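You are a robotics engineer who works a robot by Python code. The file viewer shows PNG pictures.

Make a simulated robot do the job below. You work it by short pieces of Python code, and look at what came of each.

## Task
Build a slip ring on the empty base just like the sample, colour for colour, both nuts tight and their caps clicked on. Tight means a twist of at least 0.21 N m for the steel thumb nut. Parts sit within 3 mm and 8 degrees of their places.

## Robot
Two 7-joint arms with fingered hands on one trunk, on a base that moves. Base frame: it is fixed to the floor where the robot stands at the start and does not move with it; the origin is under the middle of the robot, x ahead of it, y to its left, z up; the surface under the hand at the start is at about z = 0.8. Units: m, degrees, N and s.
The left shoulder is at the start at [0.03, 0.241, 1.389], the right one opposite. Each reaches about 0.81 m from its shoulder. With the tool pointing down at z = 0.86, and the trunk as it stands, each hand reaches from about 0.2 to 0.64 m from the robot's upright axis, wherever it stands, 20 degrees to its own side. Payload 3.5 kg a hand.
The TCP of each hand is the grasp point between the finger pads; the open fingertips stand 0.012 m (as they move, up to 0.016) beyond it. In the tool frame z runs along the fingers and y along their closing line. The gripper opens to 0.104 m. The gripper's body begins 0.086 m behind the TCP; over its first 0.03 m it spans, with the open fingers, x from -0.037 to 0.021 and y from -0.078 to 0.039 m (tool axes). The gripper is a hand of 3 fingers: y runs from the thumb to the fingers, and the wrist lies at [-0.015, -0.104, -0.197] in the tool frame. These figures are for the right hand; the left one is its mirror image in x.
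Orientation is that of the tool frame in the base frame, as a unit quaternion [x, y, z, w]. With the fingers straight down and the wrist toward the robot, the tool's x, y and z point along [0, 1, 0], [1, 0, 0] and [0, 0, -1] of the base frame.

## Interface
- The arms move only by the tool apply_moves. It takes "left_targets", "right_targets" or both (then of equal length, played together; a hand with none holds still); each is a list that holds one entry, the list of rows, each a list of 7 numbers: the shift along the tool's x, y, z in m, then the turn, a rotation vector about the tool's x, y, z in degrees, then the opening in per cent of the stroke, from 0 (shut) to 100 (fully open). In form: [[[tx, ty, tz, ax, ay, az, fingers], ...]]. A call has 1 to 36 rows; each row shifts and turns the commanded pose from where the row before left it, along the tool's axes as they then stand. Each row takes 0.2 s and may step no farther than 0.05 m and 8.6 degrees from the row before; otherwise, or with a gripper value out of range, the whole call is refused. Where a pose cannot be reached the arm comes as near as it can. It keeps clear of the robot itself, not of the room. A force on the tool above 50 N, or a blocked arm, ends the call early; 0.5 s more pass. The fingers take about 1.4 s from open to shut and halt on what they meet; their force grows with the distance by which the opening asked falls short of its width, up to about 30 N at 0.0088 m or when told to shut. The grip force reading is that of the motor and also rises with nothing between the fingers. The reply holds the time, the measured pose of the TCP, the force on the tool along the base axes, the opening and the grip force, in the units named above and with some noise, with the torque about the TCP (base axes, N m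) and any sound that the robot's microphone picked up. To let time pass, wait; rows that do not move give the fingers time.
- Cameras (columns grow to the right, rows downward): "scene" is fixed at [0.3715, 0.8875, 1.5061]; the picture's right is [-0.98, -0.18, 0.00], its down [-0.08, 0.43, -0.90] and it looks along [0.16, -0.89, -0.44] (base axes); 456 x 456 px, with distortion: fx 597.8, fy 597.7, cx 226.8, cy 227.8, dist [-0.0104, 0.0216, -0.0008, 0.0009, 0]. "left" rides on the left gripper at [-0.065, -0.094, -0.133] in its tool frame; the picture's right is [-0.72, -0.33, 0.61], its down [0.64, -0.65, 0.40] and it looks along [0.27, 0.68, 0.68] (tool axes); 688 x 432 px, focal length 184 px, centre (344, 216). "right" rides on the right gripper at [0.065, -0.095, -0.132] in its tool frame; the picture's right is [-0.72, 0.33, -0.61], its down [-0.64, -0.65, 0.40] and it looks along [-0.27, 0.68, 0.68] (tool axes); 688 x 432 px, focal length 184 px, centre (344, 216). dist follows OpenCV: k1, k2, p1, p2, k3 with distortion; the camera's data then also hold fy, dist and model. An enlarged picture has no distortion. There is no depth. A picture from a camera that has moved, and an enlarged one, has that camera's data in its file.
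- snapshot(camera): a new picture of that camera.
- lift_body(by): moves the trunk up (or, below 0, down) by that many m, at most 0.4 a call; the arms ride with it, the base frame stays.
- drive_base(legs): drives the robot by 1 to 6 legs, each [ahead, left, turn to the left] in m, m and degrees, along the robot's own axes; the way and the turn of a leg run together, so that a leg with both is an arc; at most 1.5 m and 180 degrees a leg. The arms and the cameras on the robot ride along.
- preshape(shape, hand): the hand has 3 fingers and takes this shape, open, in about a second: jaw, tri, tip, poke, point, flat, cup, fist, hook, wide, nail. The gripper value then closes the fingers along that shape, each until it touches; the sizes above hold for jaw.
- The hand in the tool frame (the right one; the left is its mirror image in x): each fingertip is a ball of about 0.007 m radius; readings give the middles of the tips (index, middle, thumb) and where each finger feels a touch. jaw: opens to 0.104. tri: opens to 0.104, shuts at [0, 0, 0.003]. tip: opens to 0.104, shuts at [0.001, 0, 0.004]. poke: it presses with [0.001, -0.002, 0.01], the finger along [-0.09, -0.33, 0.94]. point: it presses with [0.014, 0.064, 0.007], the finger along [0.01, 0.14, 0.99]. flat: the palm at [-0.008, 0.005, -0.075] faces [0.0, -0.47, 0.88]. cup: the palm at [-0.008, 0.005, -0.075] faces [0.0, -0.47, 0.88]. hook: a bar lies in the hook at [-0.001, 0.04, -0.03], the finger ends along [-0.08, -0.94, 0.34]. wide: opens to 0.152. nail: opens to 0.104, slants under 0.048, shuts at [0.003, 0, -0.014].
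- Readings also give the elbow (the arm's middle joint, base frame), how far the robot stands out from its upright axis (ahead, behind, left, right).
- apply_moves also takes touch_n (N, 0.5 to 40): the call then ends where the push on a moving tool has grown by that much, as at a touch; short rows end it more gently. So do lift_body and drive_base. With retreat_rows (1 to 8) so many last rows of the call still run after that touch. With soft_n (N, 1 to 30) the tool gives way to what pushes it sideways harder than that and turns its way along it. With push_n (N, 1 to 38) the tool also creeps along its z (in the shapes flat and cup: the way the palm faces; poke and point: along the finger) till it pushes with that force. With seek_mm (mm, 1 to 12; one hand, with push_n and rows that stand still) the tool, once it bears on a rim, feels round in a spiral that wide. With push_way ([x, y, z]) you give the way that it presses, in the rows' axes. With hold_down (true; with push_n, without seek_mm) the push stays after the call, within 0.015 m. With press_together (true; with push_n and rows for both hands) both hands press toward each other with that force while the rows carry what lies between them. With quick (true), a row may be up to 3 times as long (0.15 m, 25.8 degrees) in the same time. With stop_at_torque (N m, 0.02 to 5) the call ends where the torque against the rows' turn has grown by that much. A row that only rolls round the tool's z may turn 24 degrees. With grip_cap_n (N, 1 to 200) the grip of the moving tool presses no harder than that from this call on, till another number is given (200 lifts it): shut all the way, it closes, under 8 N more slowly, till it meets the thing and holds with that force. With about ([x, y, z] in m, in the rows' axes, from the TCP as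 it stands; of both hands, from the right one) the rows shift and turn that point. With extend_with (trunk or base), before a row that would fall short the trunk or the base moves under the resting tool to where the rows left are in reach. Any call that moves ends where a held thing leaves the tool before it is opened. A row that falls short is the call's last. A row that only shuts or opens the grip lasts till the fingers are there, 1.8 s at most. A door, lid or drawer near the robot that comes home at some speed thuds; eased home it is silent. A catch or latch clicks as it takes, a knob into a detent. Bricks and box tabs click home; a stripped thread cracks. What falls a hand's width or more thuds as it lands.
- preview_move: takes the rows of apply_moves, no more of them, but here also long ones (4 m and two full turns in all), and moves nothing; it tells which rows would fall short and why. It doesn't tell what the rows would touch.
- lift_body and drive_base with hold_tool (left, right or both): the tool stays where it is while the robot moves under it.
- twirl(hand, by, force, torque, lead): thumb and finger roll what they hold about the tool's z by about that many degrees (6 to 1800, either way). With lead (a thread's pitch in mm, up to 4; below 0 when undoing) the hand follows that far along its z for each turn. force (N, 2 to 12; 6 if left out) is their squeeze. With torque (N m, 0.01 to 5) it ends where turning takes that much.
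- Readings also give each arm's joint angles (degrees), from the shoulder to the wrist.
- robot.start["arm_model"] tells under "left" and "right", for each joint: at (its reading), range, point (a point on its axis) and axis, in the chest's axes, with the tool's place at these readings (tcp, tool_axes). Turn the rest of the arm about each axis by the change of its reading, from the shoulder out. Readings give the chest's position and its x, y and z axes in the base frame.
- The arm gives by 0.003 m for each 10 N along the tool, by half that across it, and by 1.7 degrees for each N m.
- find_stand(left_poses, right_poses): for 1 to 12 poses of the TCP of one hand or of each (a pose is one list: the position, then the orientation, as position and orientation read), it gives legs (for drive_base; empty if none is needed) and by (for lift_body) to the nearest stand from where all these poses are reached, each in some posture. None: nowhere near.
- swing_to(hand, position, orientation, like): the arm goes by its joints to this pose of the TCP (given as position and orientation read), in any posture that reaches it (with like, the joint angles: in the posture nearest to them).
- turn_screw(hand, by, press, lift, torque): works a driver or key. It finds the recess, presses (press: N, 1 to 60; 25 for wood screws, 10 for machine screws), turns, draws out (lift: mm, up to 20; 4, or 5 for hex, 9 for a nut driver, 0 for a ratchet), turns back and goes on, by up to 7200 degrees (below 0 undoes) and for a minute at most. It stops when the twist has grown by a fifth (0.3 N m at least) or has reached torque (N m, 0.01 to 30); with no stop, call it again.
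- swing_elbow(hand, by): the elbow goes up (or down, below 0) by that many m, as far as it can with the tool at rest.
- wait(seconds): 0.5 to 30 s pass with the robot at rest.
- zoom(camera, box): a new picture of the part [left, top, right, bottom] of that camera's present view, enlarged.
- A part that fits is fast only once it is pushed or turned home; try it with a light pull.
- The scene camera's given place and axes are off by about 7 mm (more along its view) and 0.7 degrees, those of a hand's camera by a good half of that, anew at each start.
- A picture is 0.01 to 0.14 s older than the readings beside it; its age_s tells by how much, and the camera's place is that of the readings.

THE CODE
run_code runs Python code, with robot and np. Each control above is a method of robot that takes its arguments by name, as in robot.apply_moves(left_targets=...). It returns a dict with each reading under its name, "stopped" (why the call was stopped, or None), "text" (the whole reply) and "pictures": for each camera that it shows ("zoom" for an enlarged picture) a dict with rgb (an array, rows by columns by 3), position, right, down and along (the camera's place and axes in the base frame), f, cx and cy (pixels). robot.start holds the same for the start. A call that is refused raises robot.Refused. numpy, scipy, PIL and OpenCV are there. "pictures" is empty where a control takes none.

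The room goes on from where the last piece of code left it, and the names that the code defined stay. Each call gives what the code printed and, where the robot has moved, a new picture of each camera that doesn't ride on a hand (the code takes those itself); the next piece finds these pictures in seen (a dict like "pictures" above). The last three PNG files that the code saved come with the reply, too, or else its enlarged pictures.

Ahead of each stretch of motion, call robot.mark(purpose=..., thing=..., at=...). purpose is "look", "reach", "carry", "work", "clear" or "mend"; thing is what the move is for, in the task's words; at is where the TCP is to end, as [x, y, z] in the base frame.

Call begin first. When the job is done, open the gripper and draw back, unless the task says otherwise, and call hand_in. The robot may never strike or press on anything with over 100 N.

Request:
begin()

```text
The code runs in /workdir/runs/start0.
time_s: 0.0
left_position: [0.406, 0.054, 1.1349]
left_orientation: [0.707, 0.708, -0.001, 0.0]
left_contact_force: [-0.1, 0.1, 0.0]
left_ft_torque: [0.02, -0.01, 0.01]
left_opening: 0.1036
left_gripper_force: 0.0
left_shape: jaw
left_fingertips: [[-0.0057, 0.0586, 0.0034], [0.0105, 0.0592, 0.0042], [-0.0003, -0.059, 0.0022]]
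left_joint angles: [27.4, -1.1, -37.5, 123.2, -8.5, -114.8, 33.3]
left_elbow: [0.1804, 0.2182, 1.1294]
right_position: [0.3983, -0.4107, 1.1307]
right_orientation: [0.706, 0.708, -0.001, 0.001]
right_contact_force: [-0.4, -0.3, -0.3]
right_ft_torque: [-0.01, 0.0, 0.02]
right_opening: 0.1036
right_gripper_force: 0.0
right_shape: jaw
right_fingertips: [[0.0058, 0.0579, 0.0032], [-0.011, 0.0588, 0.0041], [-0.0003, -0.0599, 0.0015]]
right_joint angles: [-8.3, 65.1, 13.4, 122.8, 54.6, -71.3, 25.5]
right_elbow: [0.0378, -0.5175, 1.2659]
trunk travel left (down, up): [-0.484, 0.27]
robot x, y, heading: [0.0026, 0.0009, 0.2]
stands out: [0.482, 0.24, 0.303, 0.591]
chest position: [0.0087, -0.0004, 1.3895]
chest axes: [[0.9996, 0.0, -0.0273], [0.0, 1.0, 0.0], [0.0273, 0.0, 0.9996]]
at 0 s; pictures: scene
```

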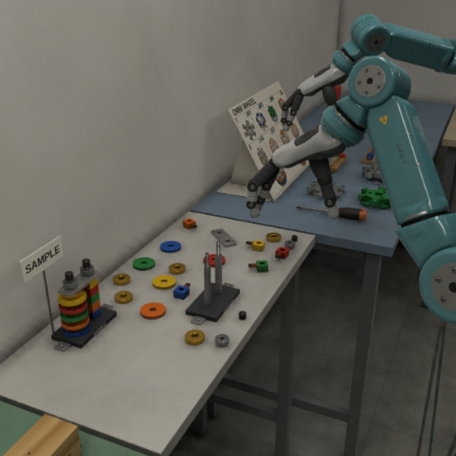

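```python
from PIL import Image
import cv2, json
def save(p,name,scale=1):
    im=Image.fromarray(np.asarray(p['rgb']).astype(np.uint8))
    if scale!=1: im=im.resize((int(im.width*scale),int(im.height*scale)),Image.LANCZOS)
    im.save(name)
print({k:(v if k not in('pictures','arm_model','text') else '...') for k,v in robot.start.items()})
print(robot.start['arm_model'])
z1=robot.zoom(camera='scene',box=[30,245,130,355])
print({k:(v if k!='rgb' else v.shape) for k,v in z1['pictures']['zoom'].items()})
z2=robot.zoom(camera='scene',box=[100,205,310,360])
save(z1['pictures']['zoom'],'a.png');save(z2['pictures']['zoom'],'b.png')
s=robot.snapshot(camera='left');save(s['pictures']['left'],'c.png',2)
```

```text
{'stopped': None, 'text': '...', 'time_s': 0.0, 'left_position': [0.406, 0.054, 1.1349], 'left_orientation': [0.707, 0.708, -0.001, 0.0], 'left_contact_force': [-0.1, 0.1, 0.0], 'left_ft_torque': [0.02, -0.01, 0.01], 'left_opening': 0.1036, 'left_gripper_force': 0.0, 'left_shape': 'jaw', 'left_fingertips': [[-0.0057, 0.0586, 0.0034], [0.0105, 0.0592, 0.0042], [-0.0003, -0.059, 0.0022]], 'left_joint angles': [27.4, -1.1, -37.5, 123.2, -8.5, -114.8, 33.3], 'left_elbow': [0.1804, 0.2182, 1.1294], 'right_position': [0.3983, -0.4107, 1.1307], 'right_orientation': [0.706, 0.708, -0.001, 0.001], 'right_contact_force': [-0.4, -0.3, -0.3], 'right_ft_torque': [-0.01, 0.0, 0.02], 'right_opening': 0.1036, 'right_gripper_force': 0.0, 'right_shape': 'jaw', 'right_fingertips': [[0.0058, 0.0579, 0.0032], [-0.011, 0.0588, 0.0041], [-0.0003, -0.0599, 0.0015]], 'right_joint angles': [-8.3, 65.1, 13.4, 122.8, 54.6, -71.3, 25.5], 'right_elbow': [0.0378, -0.5175, 1.2659], 'trunk travel left (down, up)': [-0.484, 0.27], 'robot x, y, heading': [0.0026, 0.0009, 0.2], 'stands out': [0.482, 0.24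, 0.303, 0.591], 'chest position': [0.0087, -0.0004, 1.3895], 'chest axes': [[0.9996, 0.0, -0.0273], [0.0, 1.0, 0.0], [0.0273, 0.0, 0.9996]], 'pictures': '...', 'arm_model': '...'}
{'left': {'at': [27.39, -1.12, -37.48, 123.24, -8.45, -114.8, 33.26], 'range': [[-66.0, 170.0], [-23.0, 147.0], [-147.0, 147.0], [2.0, 144.0], [-164.0, 164.0], [-115.0, 115.0], [-172.0, 172.0]], 'point': [[0.02, 0.1735, 0.0], [0.02, 0.2405, 0.0], [0.0616, 0.2387, -0.0803], [0.1788, 0.2171, -0.2569], [0.2305, 0.1627, -0.201], [0.2935, 0.0684, -0.0494], [0.3278, 0.0685, -0.0924]], 'axis': [[0.0, -1.0, 0.0], [0.8879, 0.0, 0.4601], [-0.46, 0.0196, 0.8877], [-0.5474, -0.7935, -0.2661], [-0.3326, 0.498, -0.8008], [-0.4285, -0.8363, -0.3421], [-0.6231, -0.0007, 0.7822]], 'slides': [False, False, False, False, False, False, False], 'tcp': [0.4032, 0.0535, -0.2438], 'tool_axes': [[-0.0005, 1.0, 0.0005], [0.9996, 0.0005, 0.0269], [0.0269, 0.0005, -0.9996]]}, 'right': {'at': [-8.32, 65.08, 13.42, 122.76, 54.61, -71.32, 25.48], 'range': [[-66.0, 170.0], [-23.0, 147.0], [-147.0, 147.0], [2.0, 144.0], [-164.0, 164.0], [-115.0, 115.0], [-172.0, 172.0]], 'point': [[0.02, -0.1735, 0.0], [0.02, -0.2405, 0.0], [0.0145, -0.3226, -0.0377], [0.0301, -0.5169, -0.1238], [0.1214, -0.5039, -0.1077], [0.2857, -0.4266, -0.0542], [0.32, -0.4266, -0.0972]], 'axis': [[0.0, -1.0, 0.0], [-0.9895, 0.0, 0.1448], [-0.061, -0.9069, -0.4168], [-0.1019, -0.4098, 0.9065], [0.868, 0.4085, 0.2822], [0.3372, -0.9022, 0.2689], [0.6233, -0.0001, -0.782]], 'slides': [False, False, False, False, False, False, False], 'tcp': [0.3955, -0.4115, -0.2486], 'tool_axes': [[-0.0009, 1.0, -0.0009], [0.9996, 0.0009, 0.0272], [0.0272, -0.0009, -0.9996]]}}
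{'position': array([0.3715, 0.8875, 1.5061]), 'right': array([-0.9844, -0.1757,  0.    ]), 'down': array([-0.0766,  0.4294, -0.8998]), 'along': array([ 0.1581, -0.8858, -0.4362]), 'f': 2469.9, 'cx': 835.6, 'cy': -71.2, 'age_s': 0.09, 'rgb': (456, 456, 3)}
at 0 s; pictures: a.png, b.png, c.png
```

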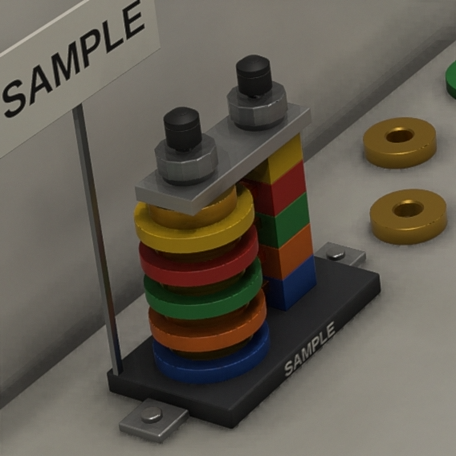

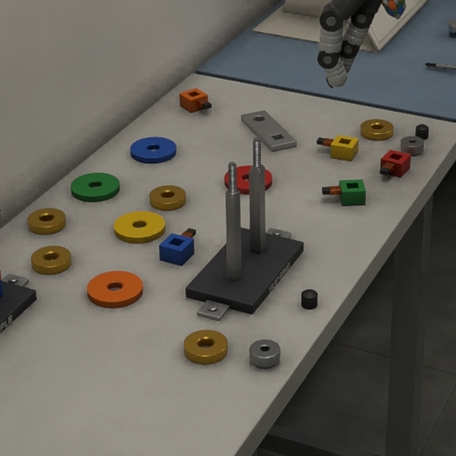

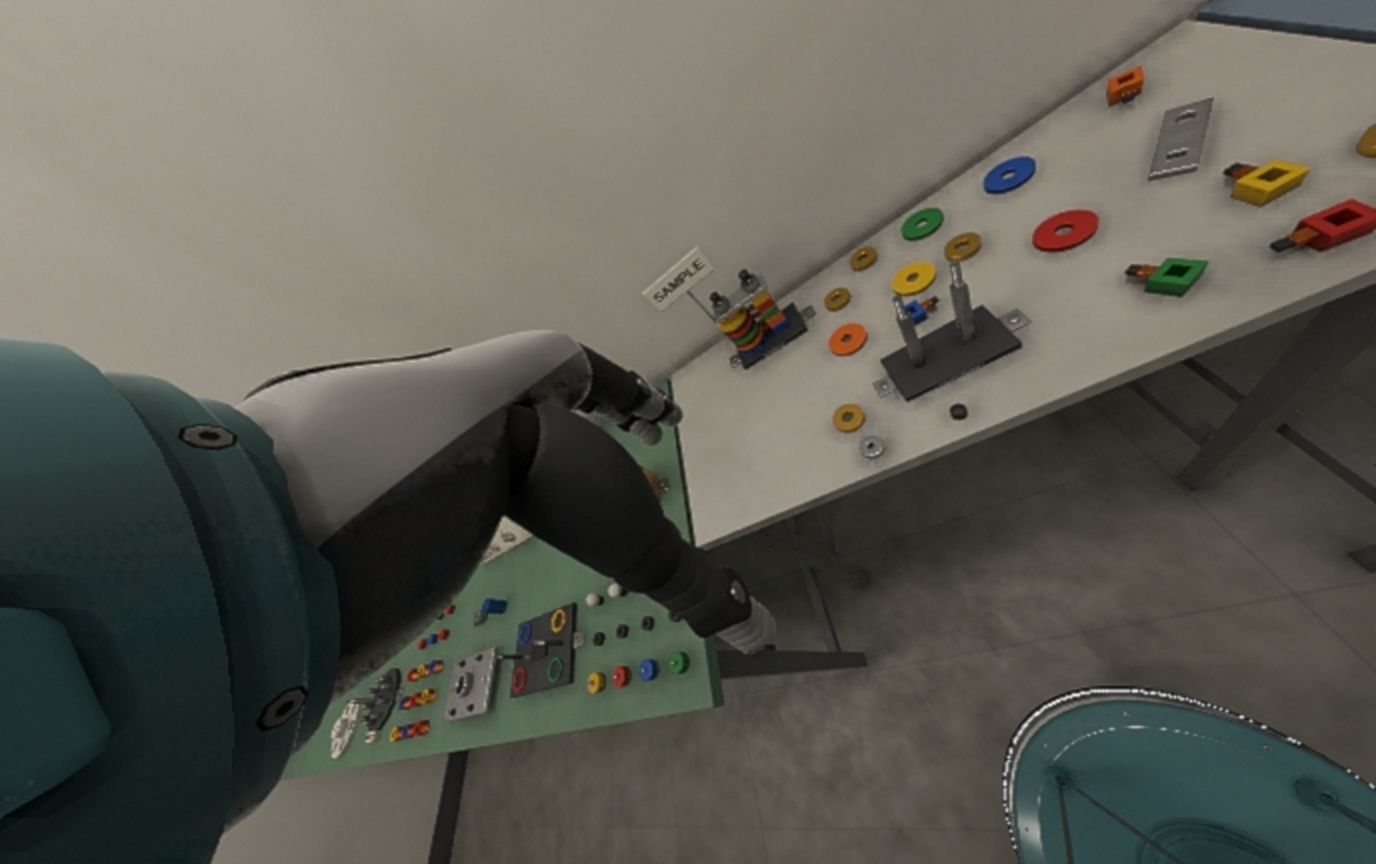

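```python
def zoom(cam,box,name=None,scale=2):
    p=robot.zoom(camera=cam,box=[float(b) for b in box])['pictures']['zoom']
    if name: save(p,name,scale)
    return p
zs1=zoom('scene',[48,254,124,330],'a.png')
zs2=zoom('scene',[48,282,124,358],'b.png')
sR0=robot.snapshot(camera='right')['pictures']['right'];save(sR0,'c.png',2)
sL0=s['pictures']['left']
print({k:(v if k!='rgb' else v.shape) for k,v in sR0.items()})
print({k:(v if k!='rgb' else v.shape) for k,v in sL0.items()})
print({k:(v if k!='rgb' else v.shape) for k,v in robot.start['pictures']['scene'].items()})
```

```text
{'position': array([ 0.3033, -0.3463,  1.2637]), 'right': array([ 0.3263, -0.7184,  0.6142]), 'down': array([-0.6523, -0.6415, -0.4038]), 'along': array([ 0.6841, -0.2689, -0.678 ]), 'f': 184.3, 'cx': 344.0, 'cy': 216.0, 'age_s': 0.021, 'rgb': (432, 688, 3)}
{'position': array([ 0.3127, -0.0132,  1.2697]), 'right': array([-0.3257, -0.7189, -0.6141]), 'down': array([-0.6529,  0.6408, -0.4038]), 'along': array([ 0.6838,  0.2695, -0.6781]), 'f': 184.3, 'cx': 344.0, 'cy': 216.0, 'age_s': 0.021, 'rgb': (432, 688, 3)}
{'position': array([0.3715, 0.8875, 1.5061]), 'right': array([-0.9844, -0.1757,  0.    ]), 'down': array([-0.0766,  0.4294, -0.8998]), 'along': array([ 0.1581, -0.8858, -0.4362]), 'f': 597.8, 'cx': 226.8, 'cy': 227.8, 'fy': 597.7, 'dist': array([-0.0104,  0.0216, -0.0008,  0.0009,  0.    ]), 'model': 'radial', 'age_s': 0.09, 'rgb': (456, 456, 3)}
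at 0 s; pictures: a.png, b.png, c.png
```

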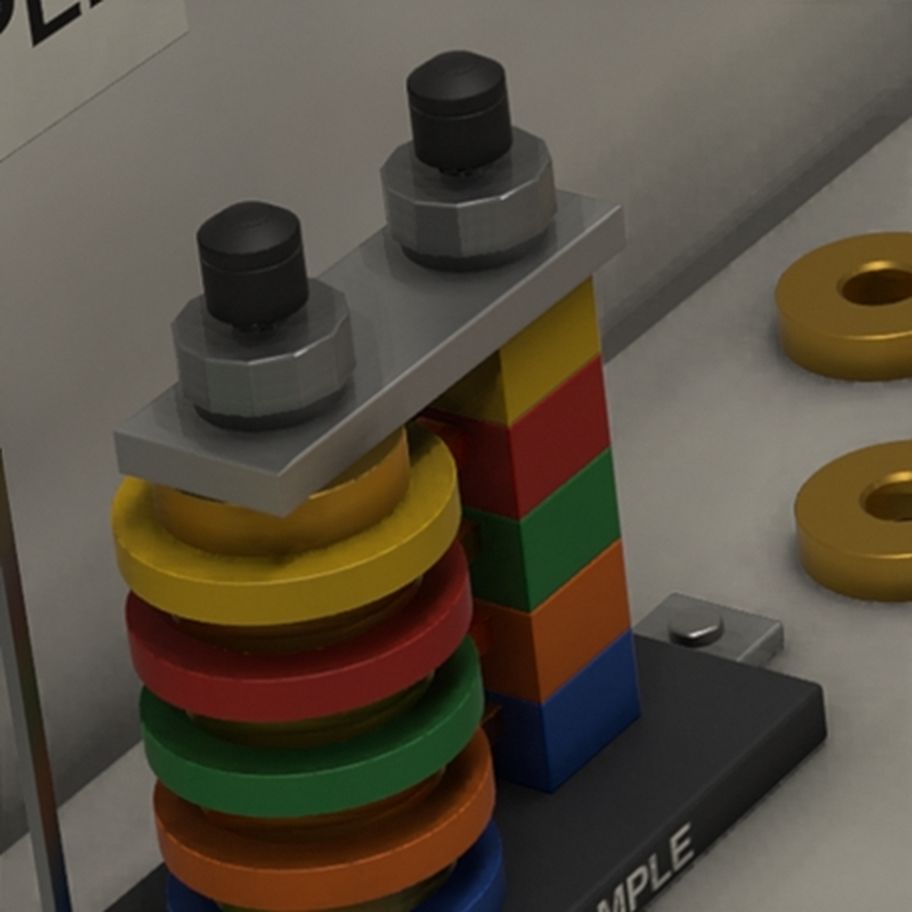

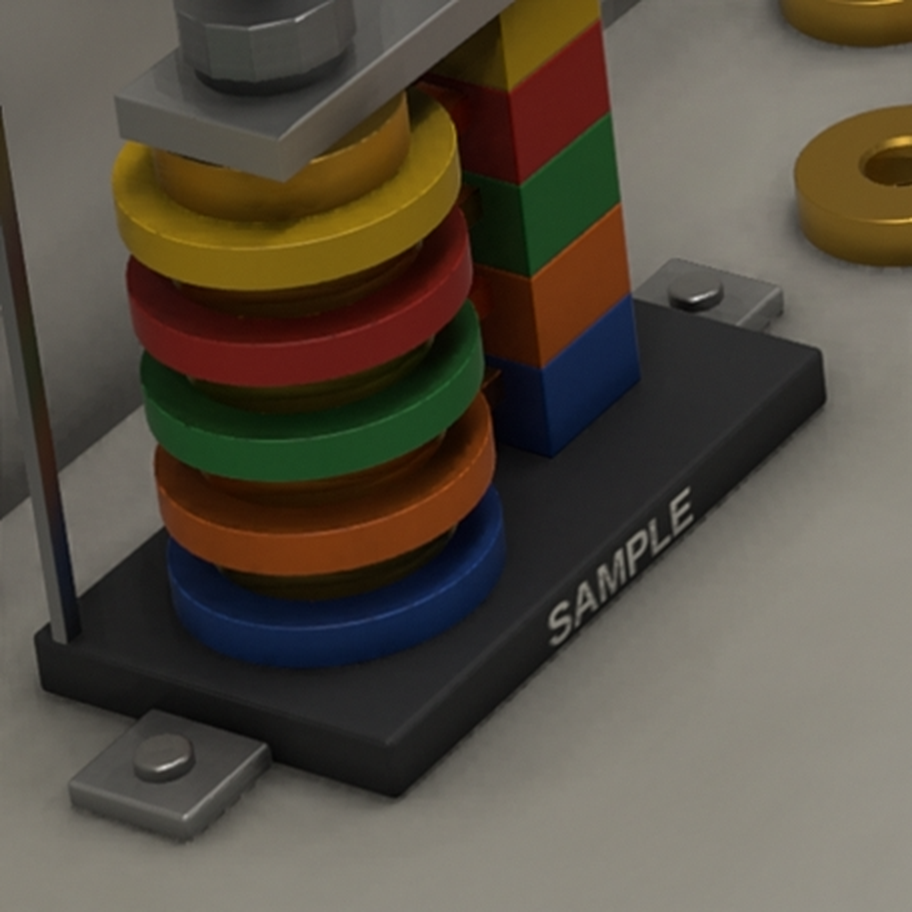

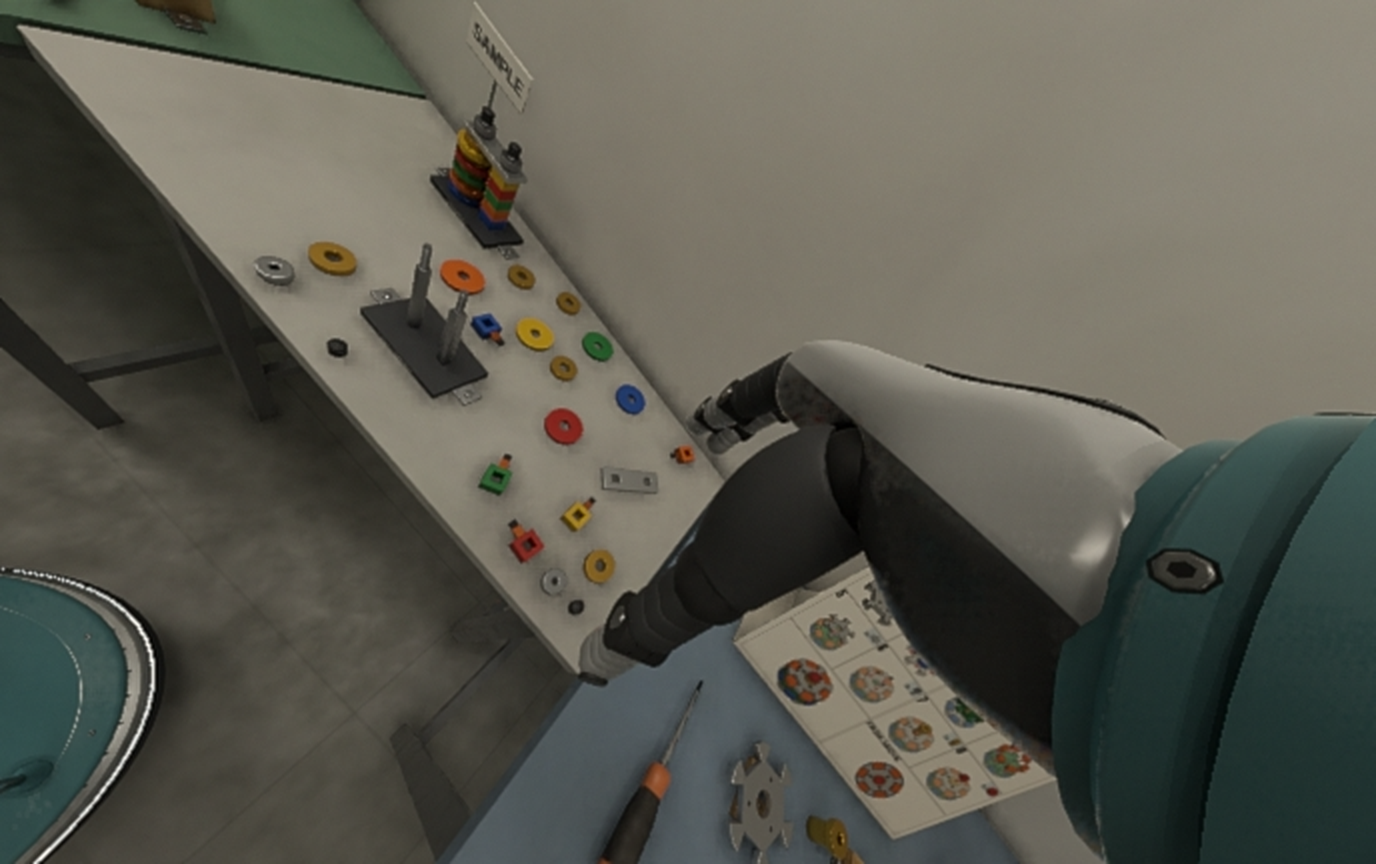

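```python
zR_s=zoom('right',[190,45,305,130],'a.png')
zR_b=zoom('right',[160,115,275,205],'b.png')
zR_p=zoom('right',[230,215,350,315],'c.png')
print(zR_s['rgb'].shape, zR_s['f'])
```

```text
(432, 688, 3) 936.7
at 0 s; pictures: a.png, b.png, c.png
```

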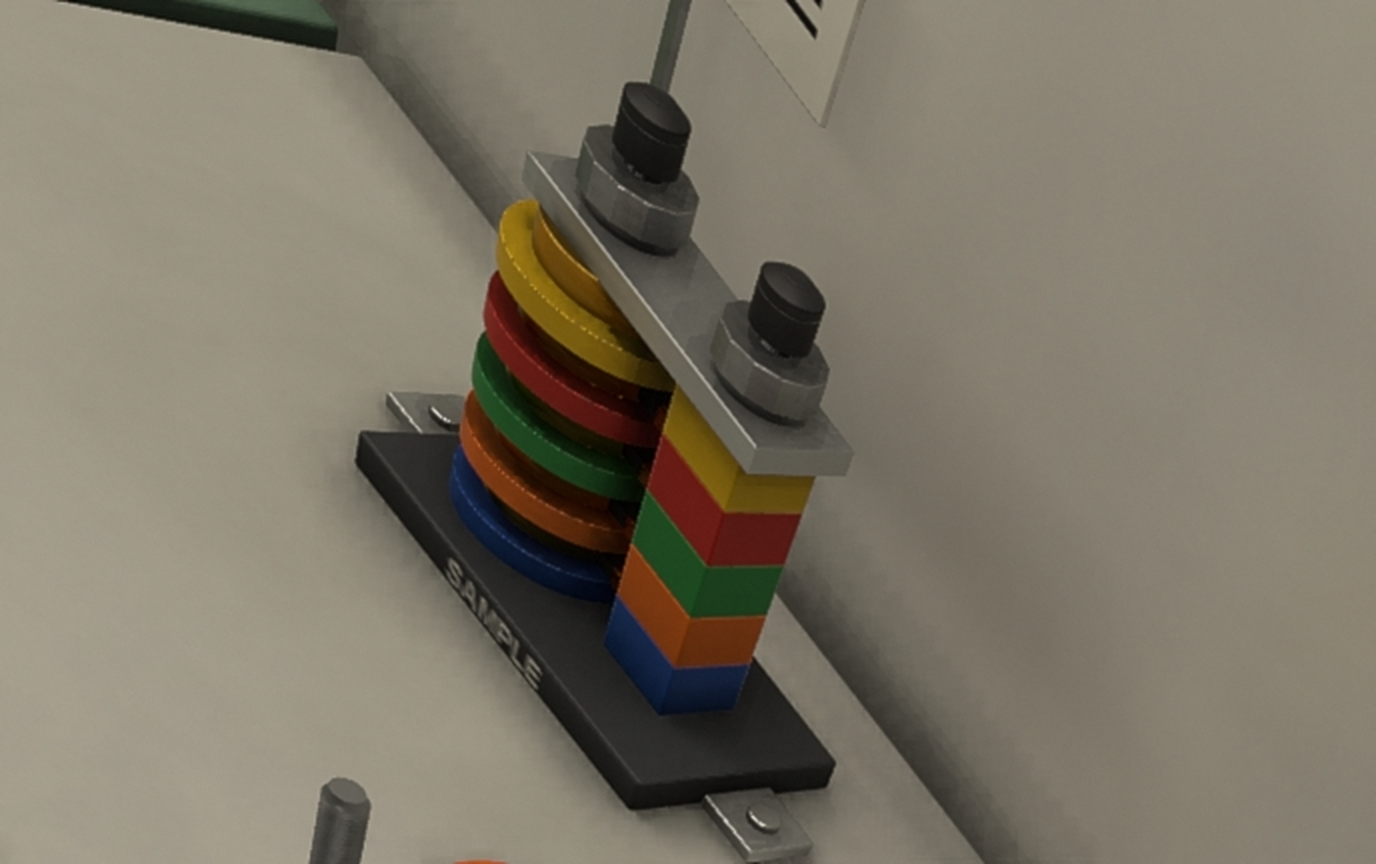

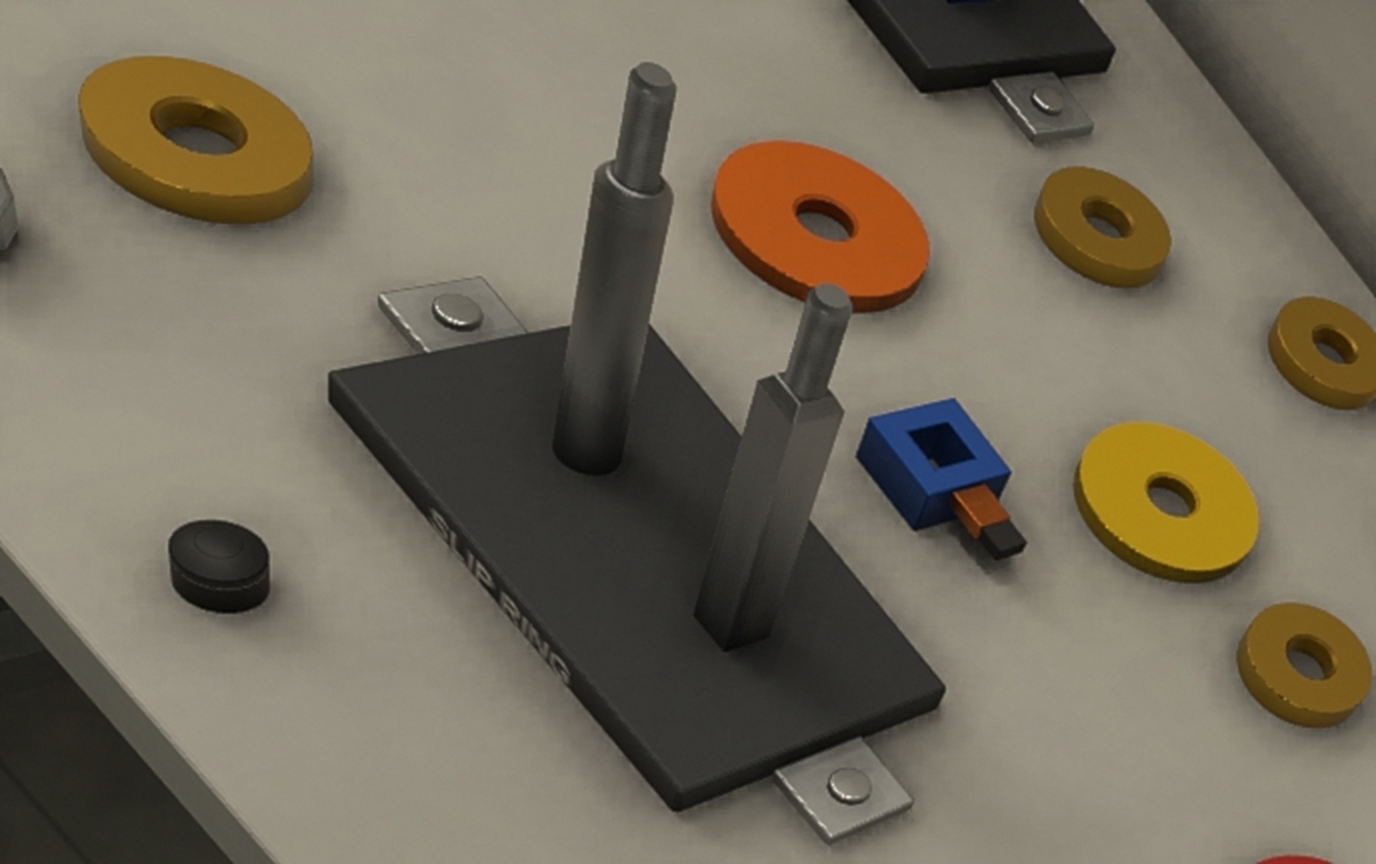

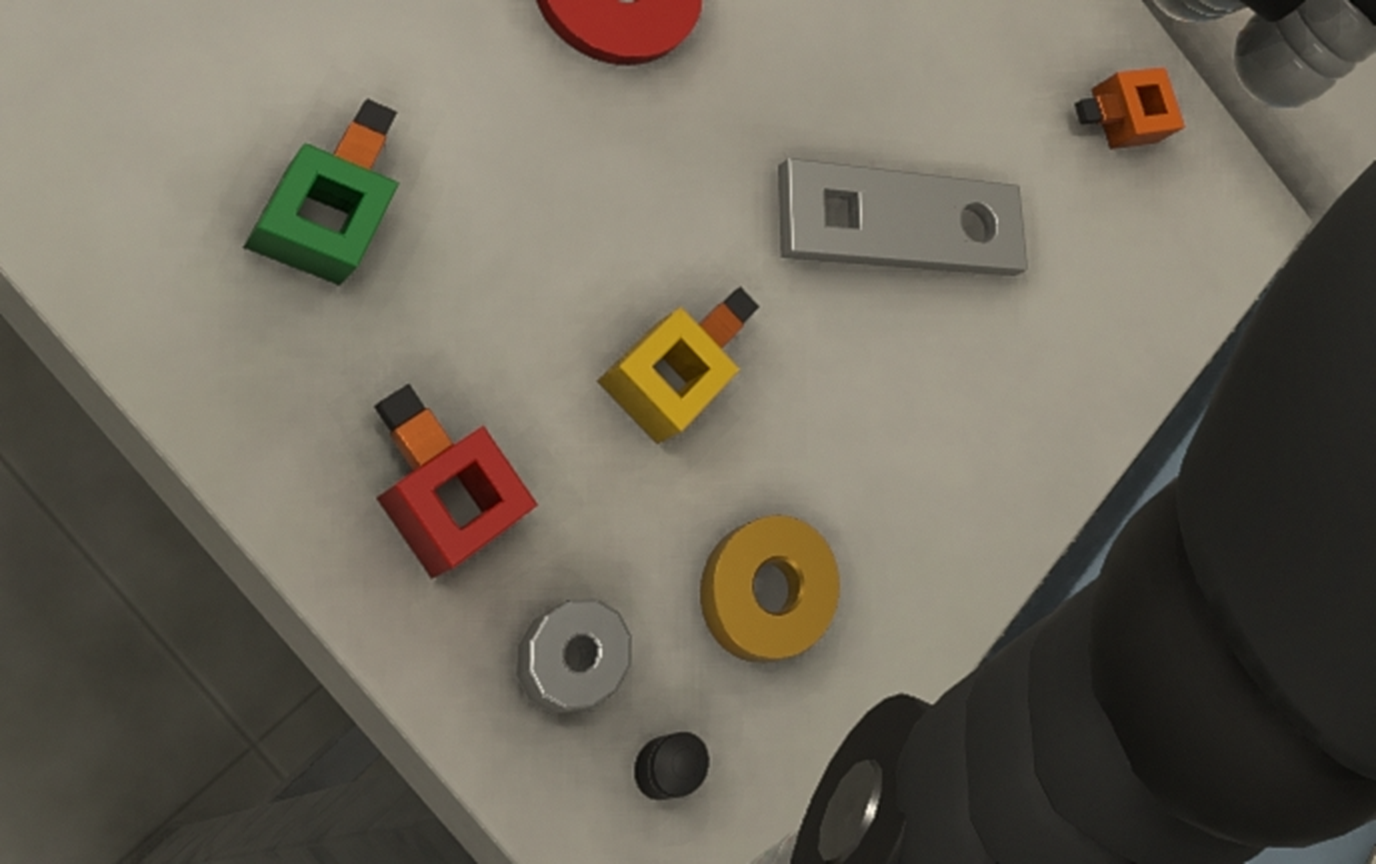

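```python
zL_s=zoom('left',[330,120,445,192],'a.png')
zL_b=zoom('left',[420,120,535,215],'b.png')
zS_b=zoom('scene',[180,240,256,330],'c.png')
```

```text
at 0 s; pictures: a.png, b.png, c.png
```

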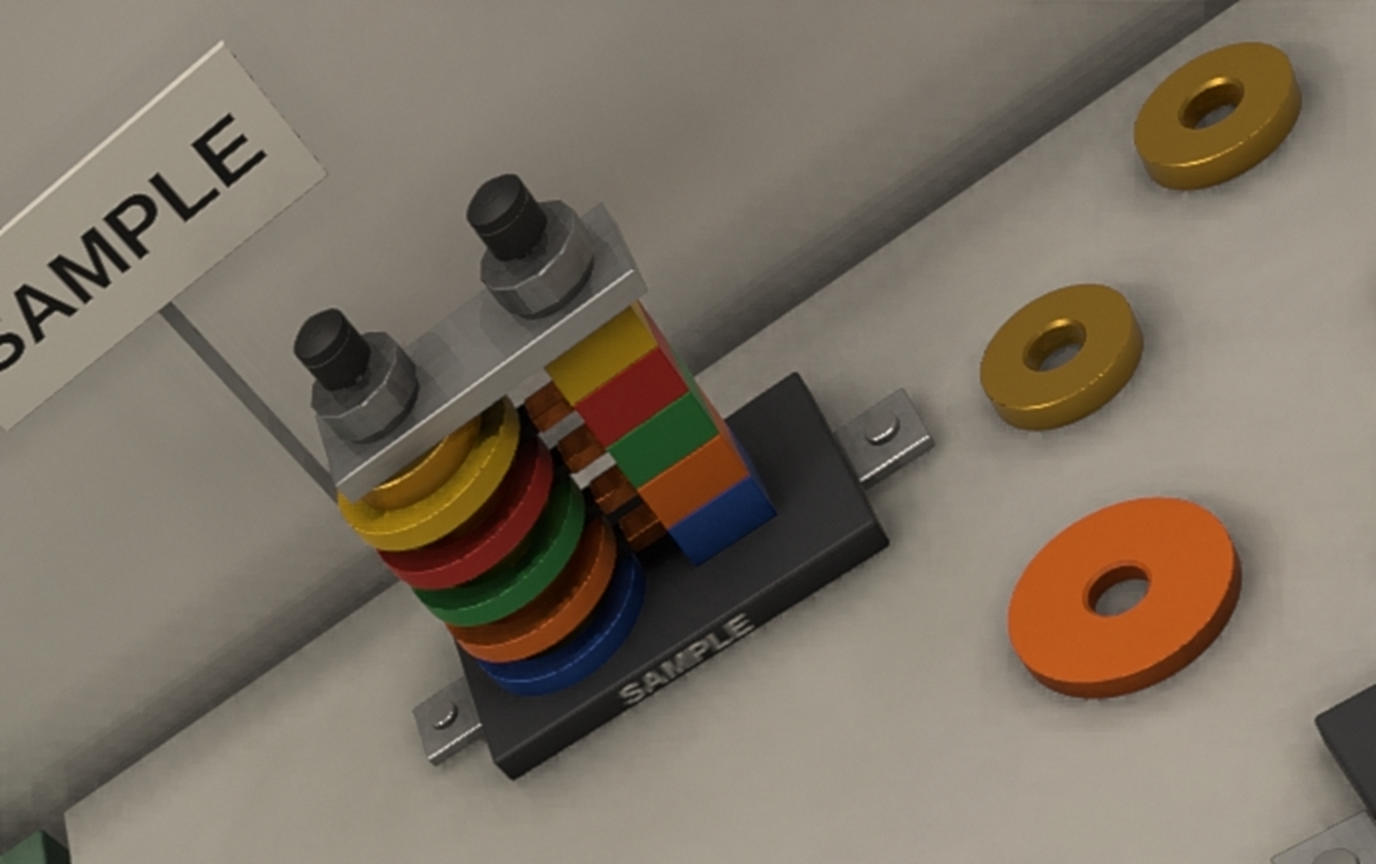

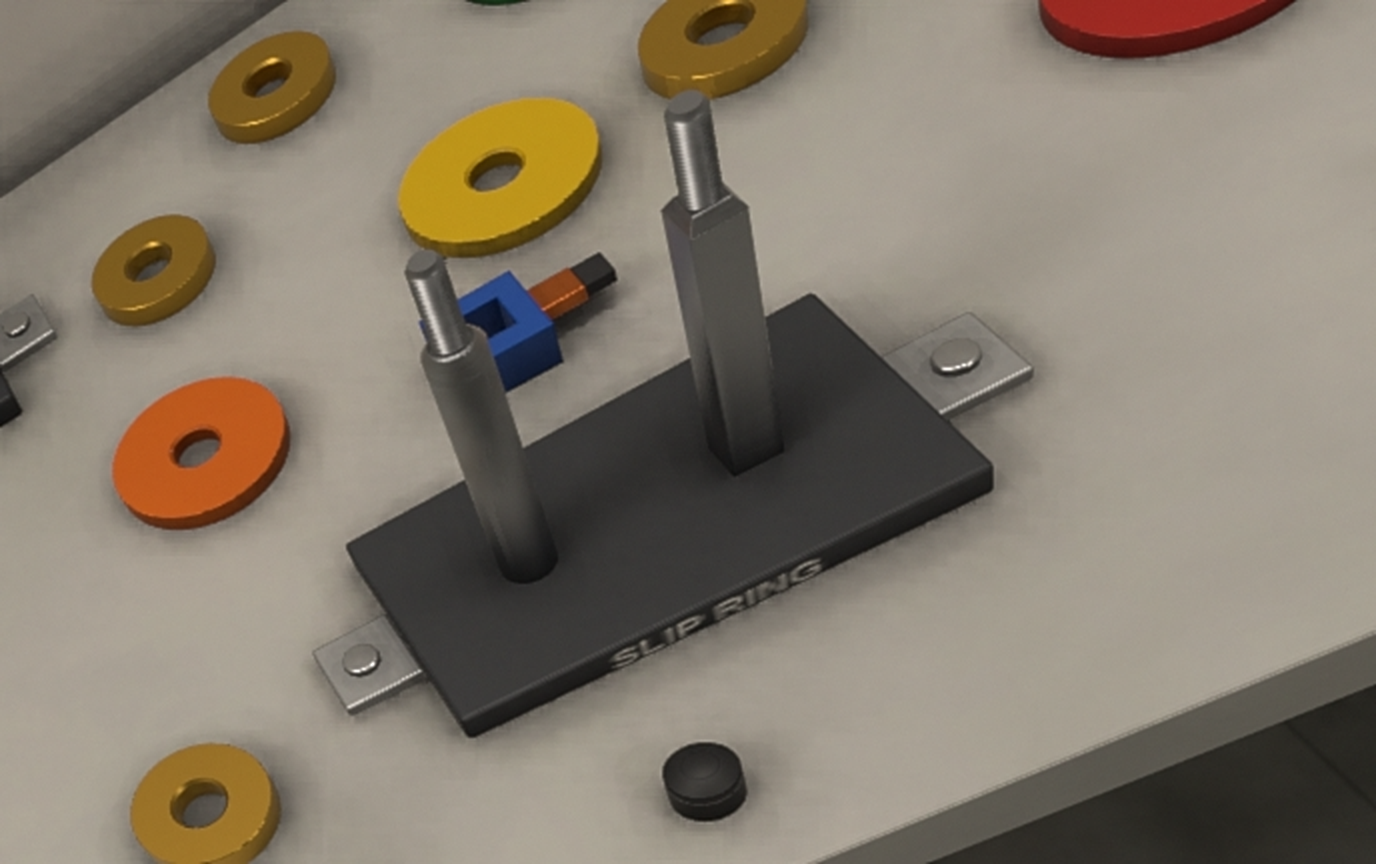

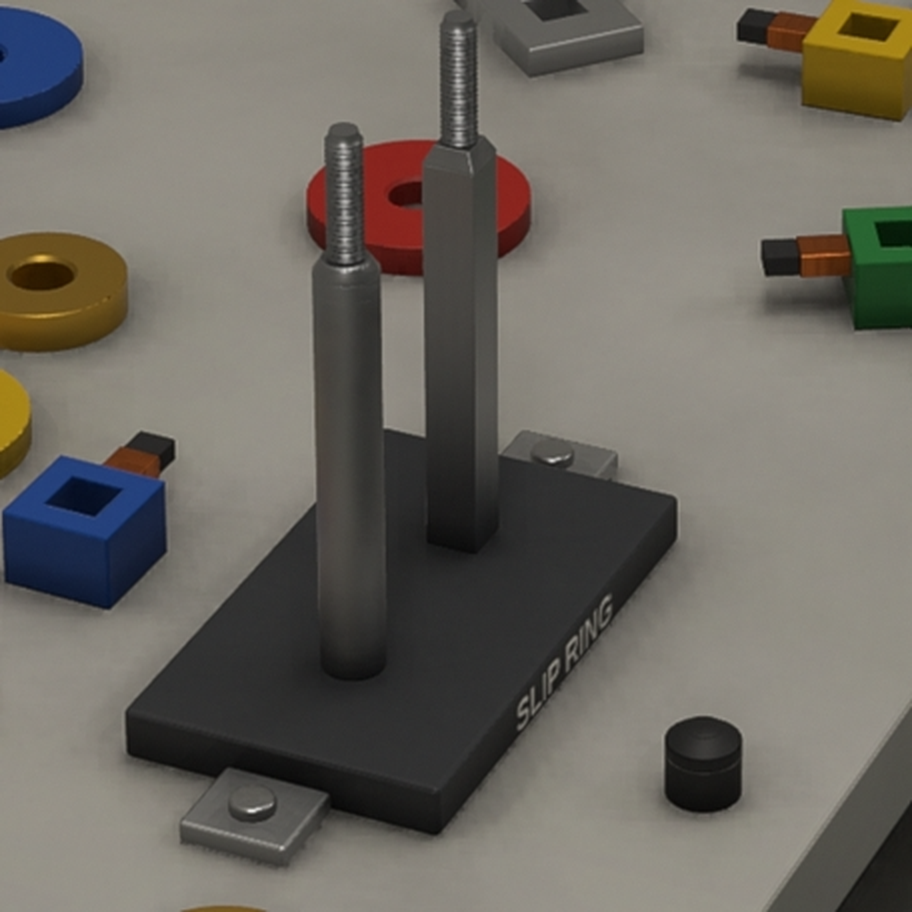

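```python
from scipy.spatial.transform import Rotation as Rot
from scipy.optimize import least_squares
np.set_printoptions(precision=4,suppress=True,linewidth=160)
def ray0(p,uv,sc=2):
    u=(uv[0]+0.5)/sc-0.5; v=(uv[1]+0.5)/sc-0.5
    d=np.array(p['along'])+np.array(p['right'])*(u-p['cx'])/p['f']+np.array(p['down'])*(v-p['cy'])/p['f']
    return np.array(p['position']),d/np.linalg.norm(d)
def tri(rays):
    A=np.zeros((3,3));b=np.zeros(3)
    for o,d in rays:
        M=np.eye(3)-np.outer(d,d);A+=M;b+=M@o
    X=np.linalg.solve(A,b)
    return X,[round(1000*np.linalg.norm(np.cross(X-o,d)),1) for o,d in rays]
obs0={
'rtop':[(652,76),(425,263),(343,130)],
'stop':[(829,298),(688,102),(457,15)],
'nl':[(329,373),(470,722),(440,795)],
'nr':[(679,797),(992,465),(677,497)],
'fr':[(945,688),(811,294),(385,429)],
'fl':[None,(347,546),(127,711)],
'sl':[(457,309),(361,657),(252,799)],
'sr':[(850,784),(956,354),(552,451)],
'dO':[(826,217),(196,447),None],
'dY':[(1172,495),(496,169),None],
'rA':[(198,125),(198,801),None],
'rB':[(1107,217),(149,261),None],
'rC':[(1334,344),(267,76),None],
'rD':[(1310,657),(720,20),(41,272)],
'cap':[(219,545),(704,766),(704,735)]}
for k,o in obs0.items():
    print(k,*tri([ray0(p,uv) for p,uv in zip([zR_b,zL_b,zS_b],o) if uv]))
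```

```text
rtop [ 0.5908 -0.1474  0.9377] [np.float64(6.8), np.float64(5.8), np.float64(6.1)]
stop [ 0.5774 -0.2001  0.9376] [np.float64(7.3), np.float64(5.9), np.float64(6.6)]
nl [ 0.564  -0.106   0.8109] [np.float64(6.5), np.float64(5.5), np.float64(6.2)]
nr [ 0.5337 -0.2253  0.8106] [np.float64(8.0), np.float64(4.7), np.float64(7.3)]
fr [ 0.6032 -0.2428  0.81  ] [np.float64(6.7), np.float64(4.9), np.float64(6.2)]
fl [ 0.6397 -0.1302  0.8046] [np.float64(1.8), np.float64(1.8)]
sl [ 0.6024 -0.1022  0.8074] [np.float64(6.6), np.float64(5.0), np.float64(5.7)]
sr [ 0.5655 -0.2462  0.8065] [np.float64(7.3), np.float64(5.1), np.float64(6.8)]
dO [ 0.6922 -0.1221  0.8179] [np.float64(1.8), np.float64(1.8)]
dY [ 0.6997 -0.2373  0.8166] [np.float64(2.2), np.float64(2.2)]
rA [ 0.5857 -0.0462  0.8222] [np.float64(2.7), np.float64(2.7)]
rB [ 0.7686 -0.1599  0.8193] [np.float64(1.7), np.float64(1.7)]
rC [ 0.799  -0.2309  0.8179] [np.float64(1.9), np.float64(1.9)]
rD [ 0.6978 -0.3018  0.8072] [np.float64(6.3), np.float64(5.1), np.float64(5.4)]
cap [ 0.5137 -0.1309  0.815 ] [np.float64(7.2), np.float64(5.4), np.float64(6.8)]
at 0 s; pictures: none, as the robot has not moved
```

```python
def onplane(o,d,z): return o+d*(z-o[2])/d[2]
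coarse={'nut1':(274,268),'rA':(333,257),'cap1':(337,346),'dO':(462,275),'rB':(521,276),'rC':(568,302),'hB':(486,323),'dY':(535,333),'dG':(598,346),'rD':(564,368),'dB':(630,399),'dR':(563,426),'hG':(497,476),'hY':(577,514),'hR':(527,544),'nut2':(554,581),'rE':(599,566),'cap2':(576,607),'plate':(630,480),'hO':(685,454)}
P0={k:onplane(*ray0(sR0,v),0.815) for k,v in coarse.items()}
for k,v in P0.items(): print(k,v)
def proj0(p,X):
    d=np.asarray(X)-p['position']
    return np.stack([p['cx']+p['f']*(d@p['right'])/(d@p['along']),p['cy']+p['f']*(d@p['down'])/(d@p['along'])],-1)
sS0=robot.start['pictures']['scene']
full={'right':sR0,'left':sL0,'scene':sS0}
def zoom_at(cam,X,ref,mag=6,name=None,scale=2):
    u,v=proj0(ref,X)
    H,W=ref['rgb'].shape[:2]
    w,h=W/mag,H/mag
    u=np.clip(u,w/2,W-w/2);v=np.clip(v,h/2,H-h/2)
    return zoom(cam,[u-w/2,v-h/2,u+w/2,v+h/2],name,scale)
Z0={}
for k,X in list(P0.items())+[('base',np.array([0.585,-0.175,0.82])),('posts',np.array([0.585,-0.175,0.90]))]:
    for cam in full:
        Z0[k,cam]=zoom_at(cam,X,full[cam])
save(Z0['plate','scene'],'a.png',2);save(Z0['plate','left'],'b.png',2);save(Z0['nut2','scene'],'c.png',2)
import time
```

```text
nut1 [ 0.533  -0.0347  0.815 ]
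rA [ 0.5863 -0.0427  0.815 ]
cap1 [ 0.5052 -0.1288  0.815 ]
dO [ 0.6907 -0.1193  0.815 ]
rB [ 0.7675 -0.1579  0.815 ]
rC [ 0.7962 -0.2286  0.815 ]
hB [ 0.6534 -0.1878  0.815 ]
dY [ 0.6973 -0.2356  0.815 ]
dG [ 0.7661 -0.3108  0.815 ]
rD [ 0.6822 -0.2989  0.815 ]
dB [ 0.7233 -0.405   0.815 ]
dR [ 0.6013 -0.3529  0.815 ]
hG [ 0.4912 -0.334   0.815 ]
hY [ 0.511  -0.4374  0.815 ]
hR [ 0.4476 -0.4085  0.815 ]
nut2 [ 0.4307 -0.4581  0.815 ]
rE [ 0.4732 -0.4969  0.815 ]
cap2 [ 0.4204 -0.4963  0.815 ]
plate [ 0.6006 -0.4751  0.815 ]
hO [ 0.7111 -0.5363  0.815 ]
at 0 s; pictures: a.png, b.png, c.png
```

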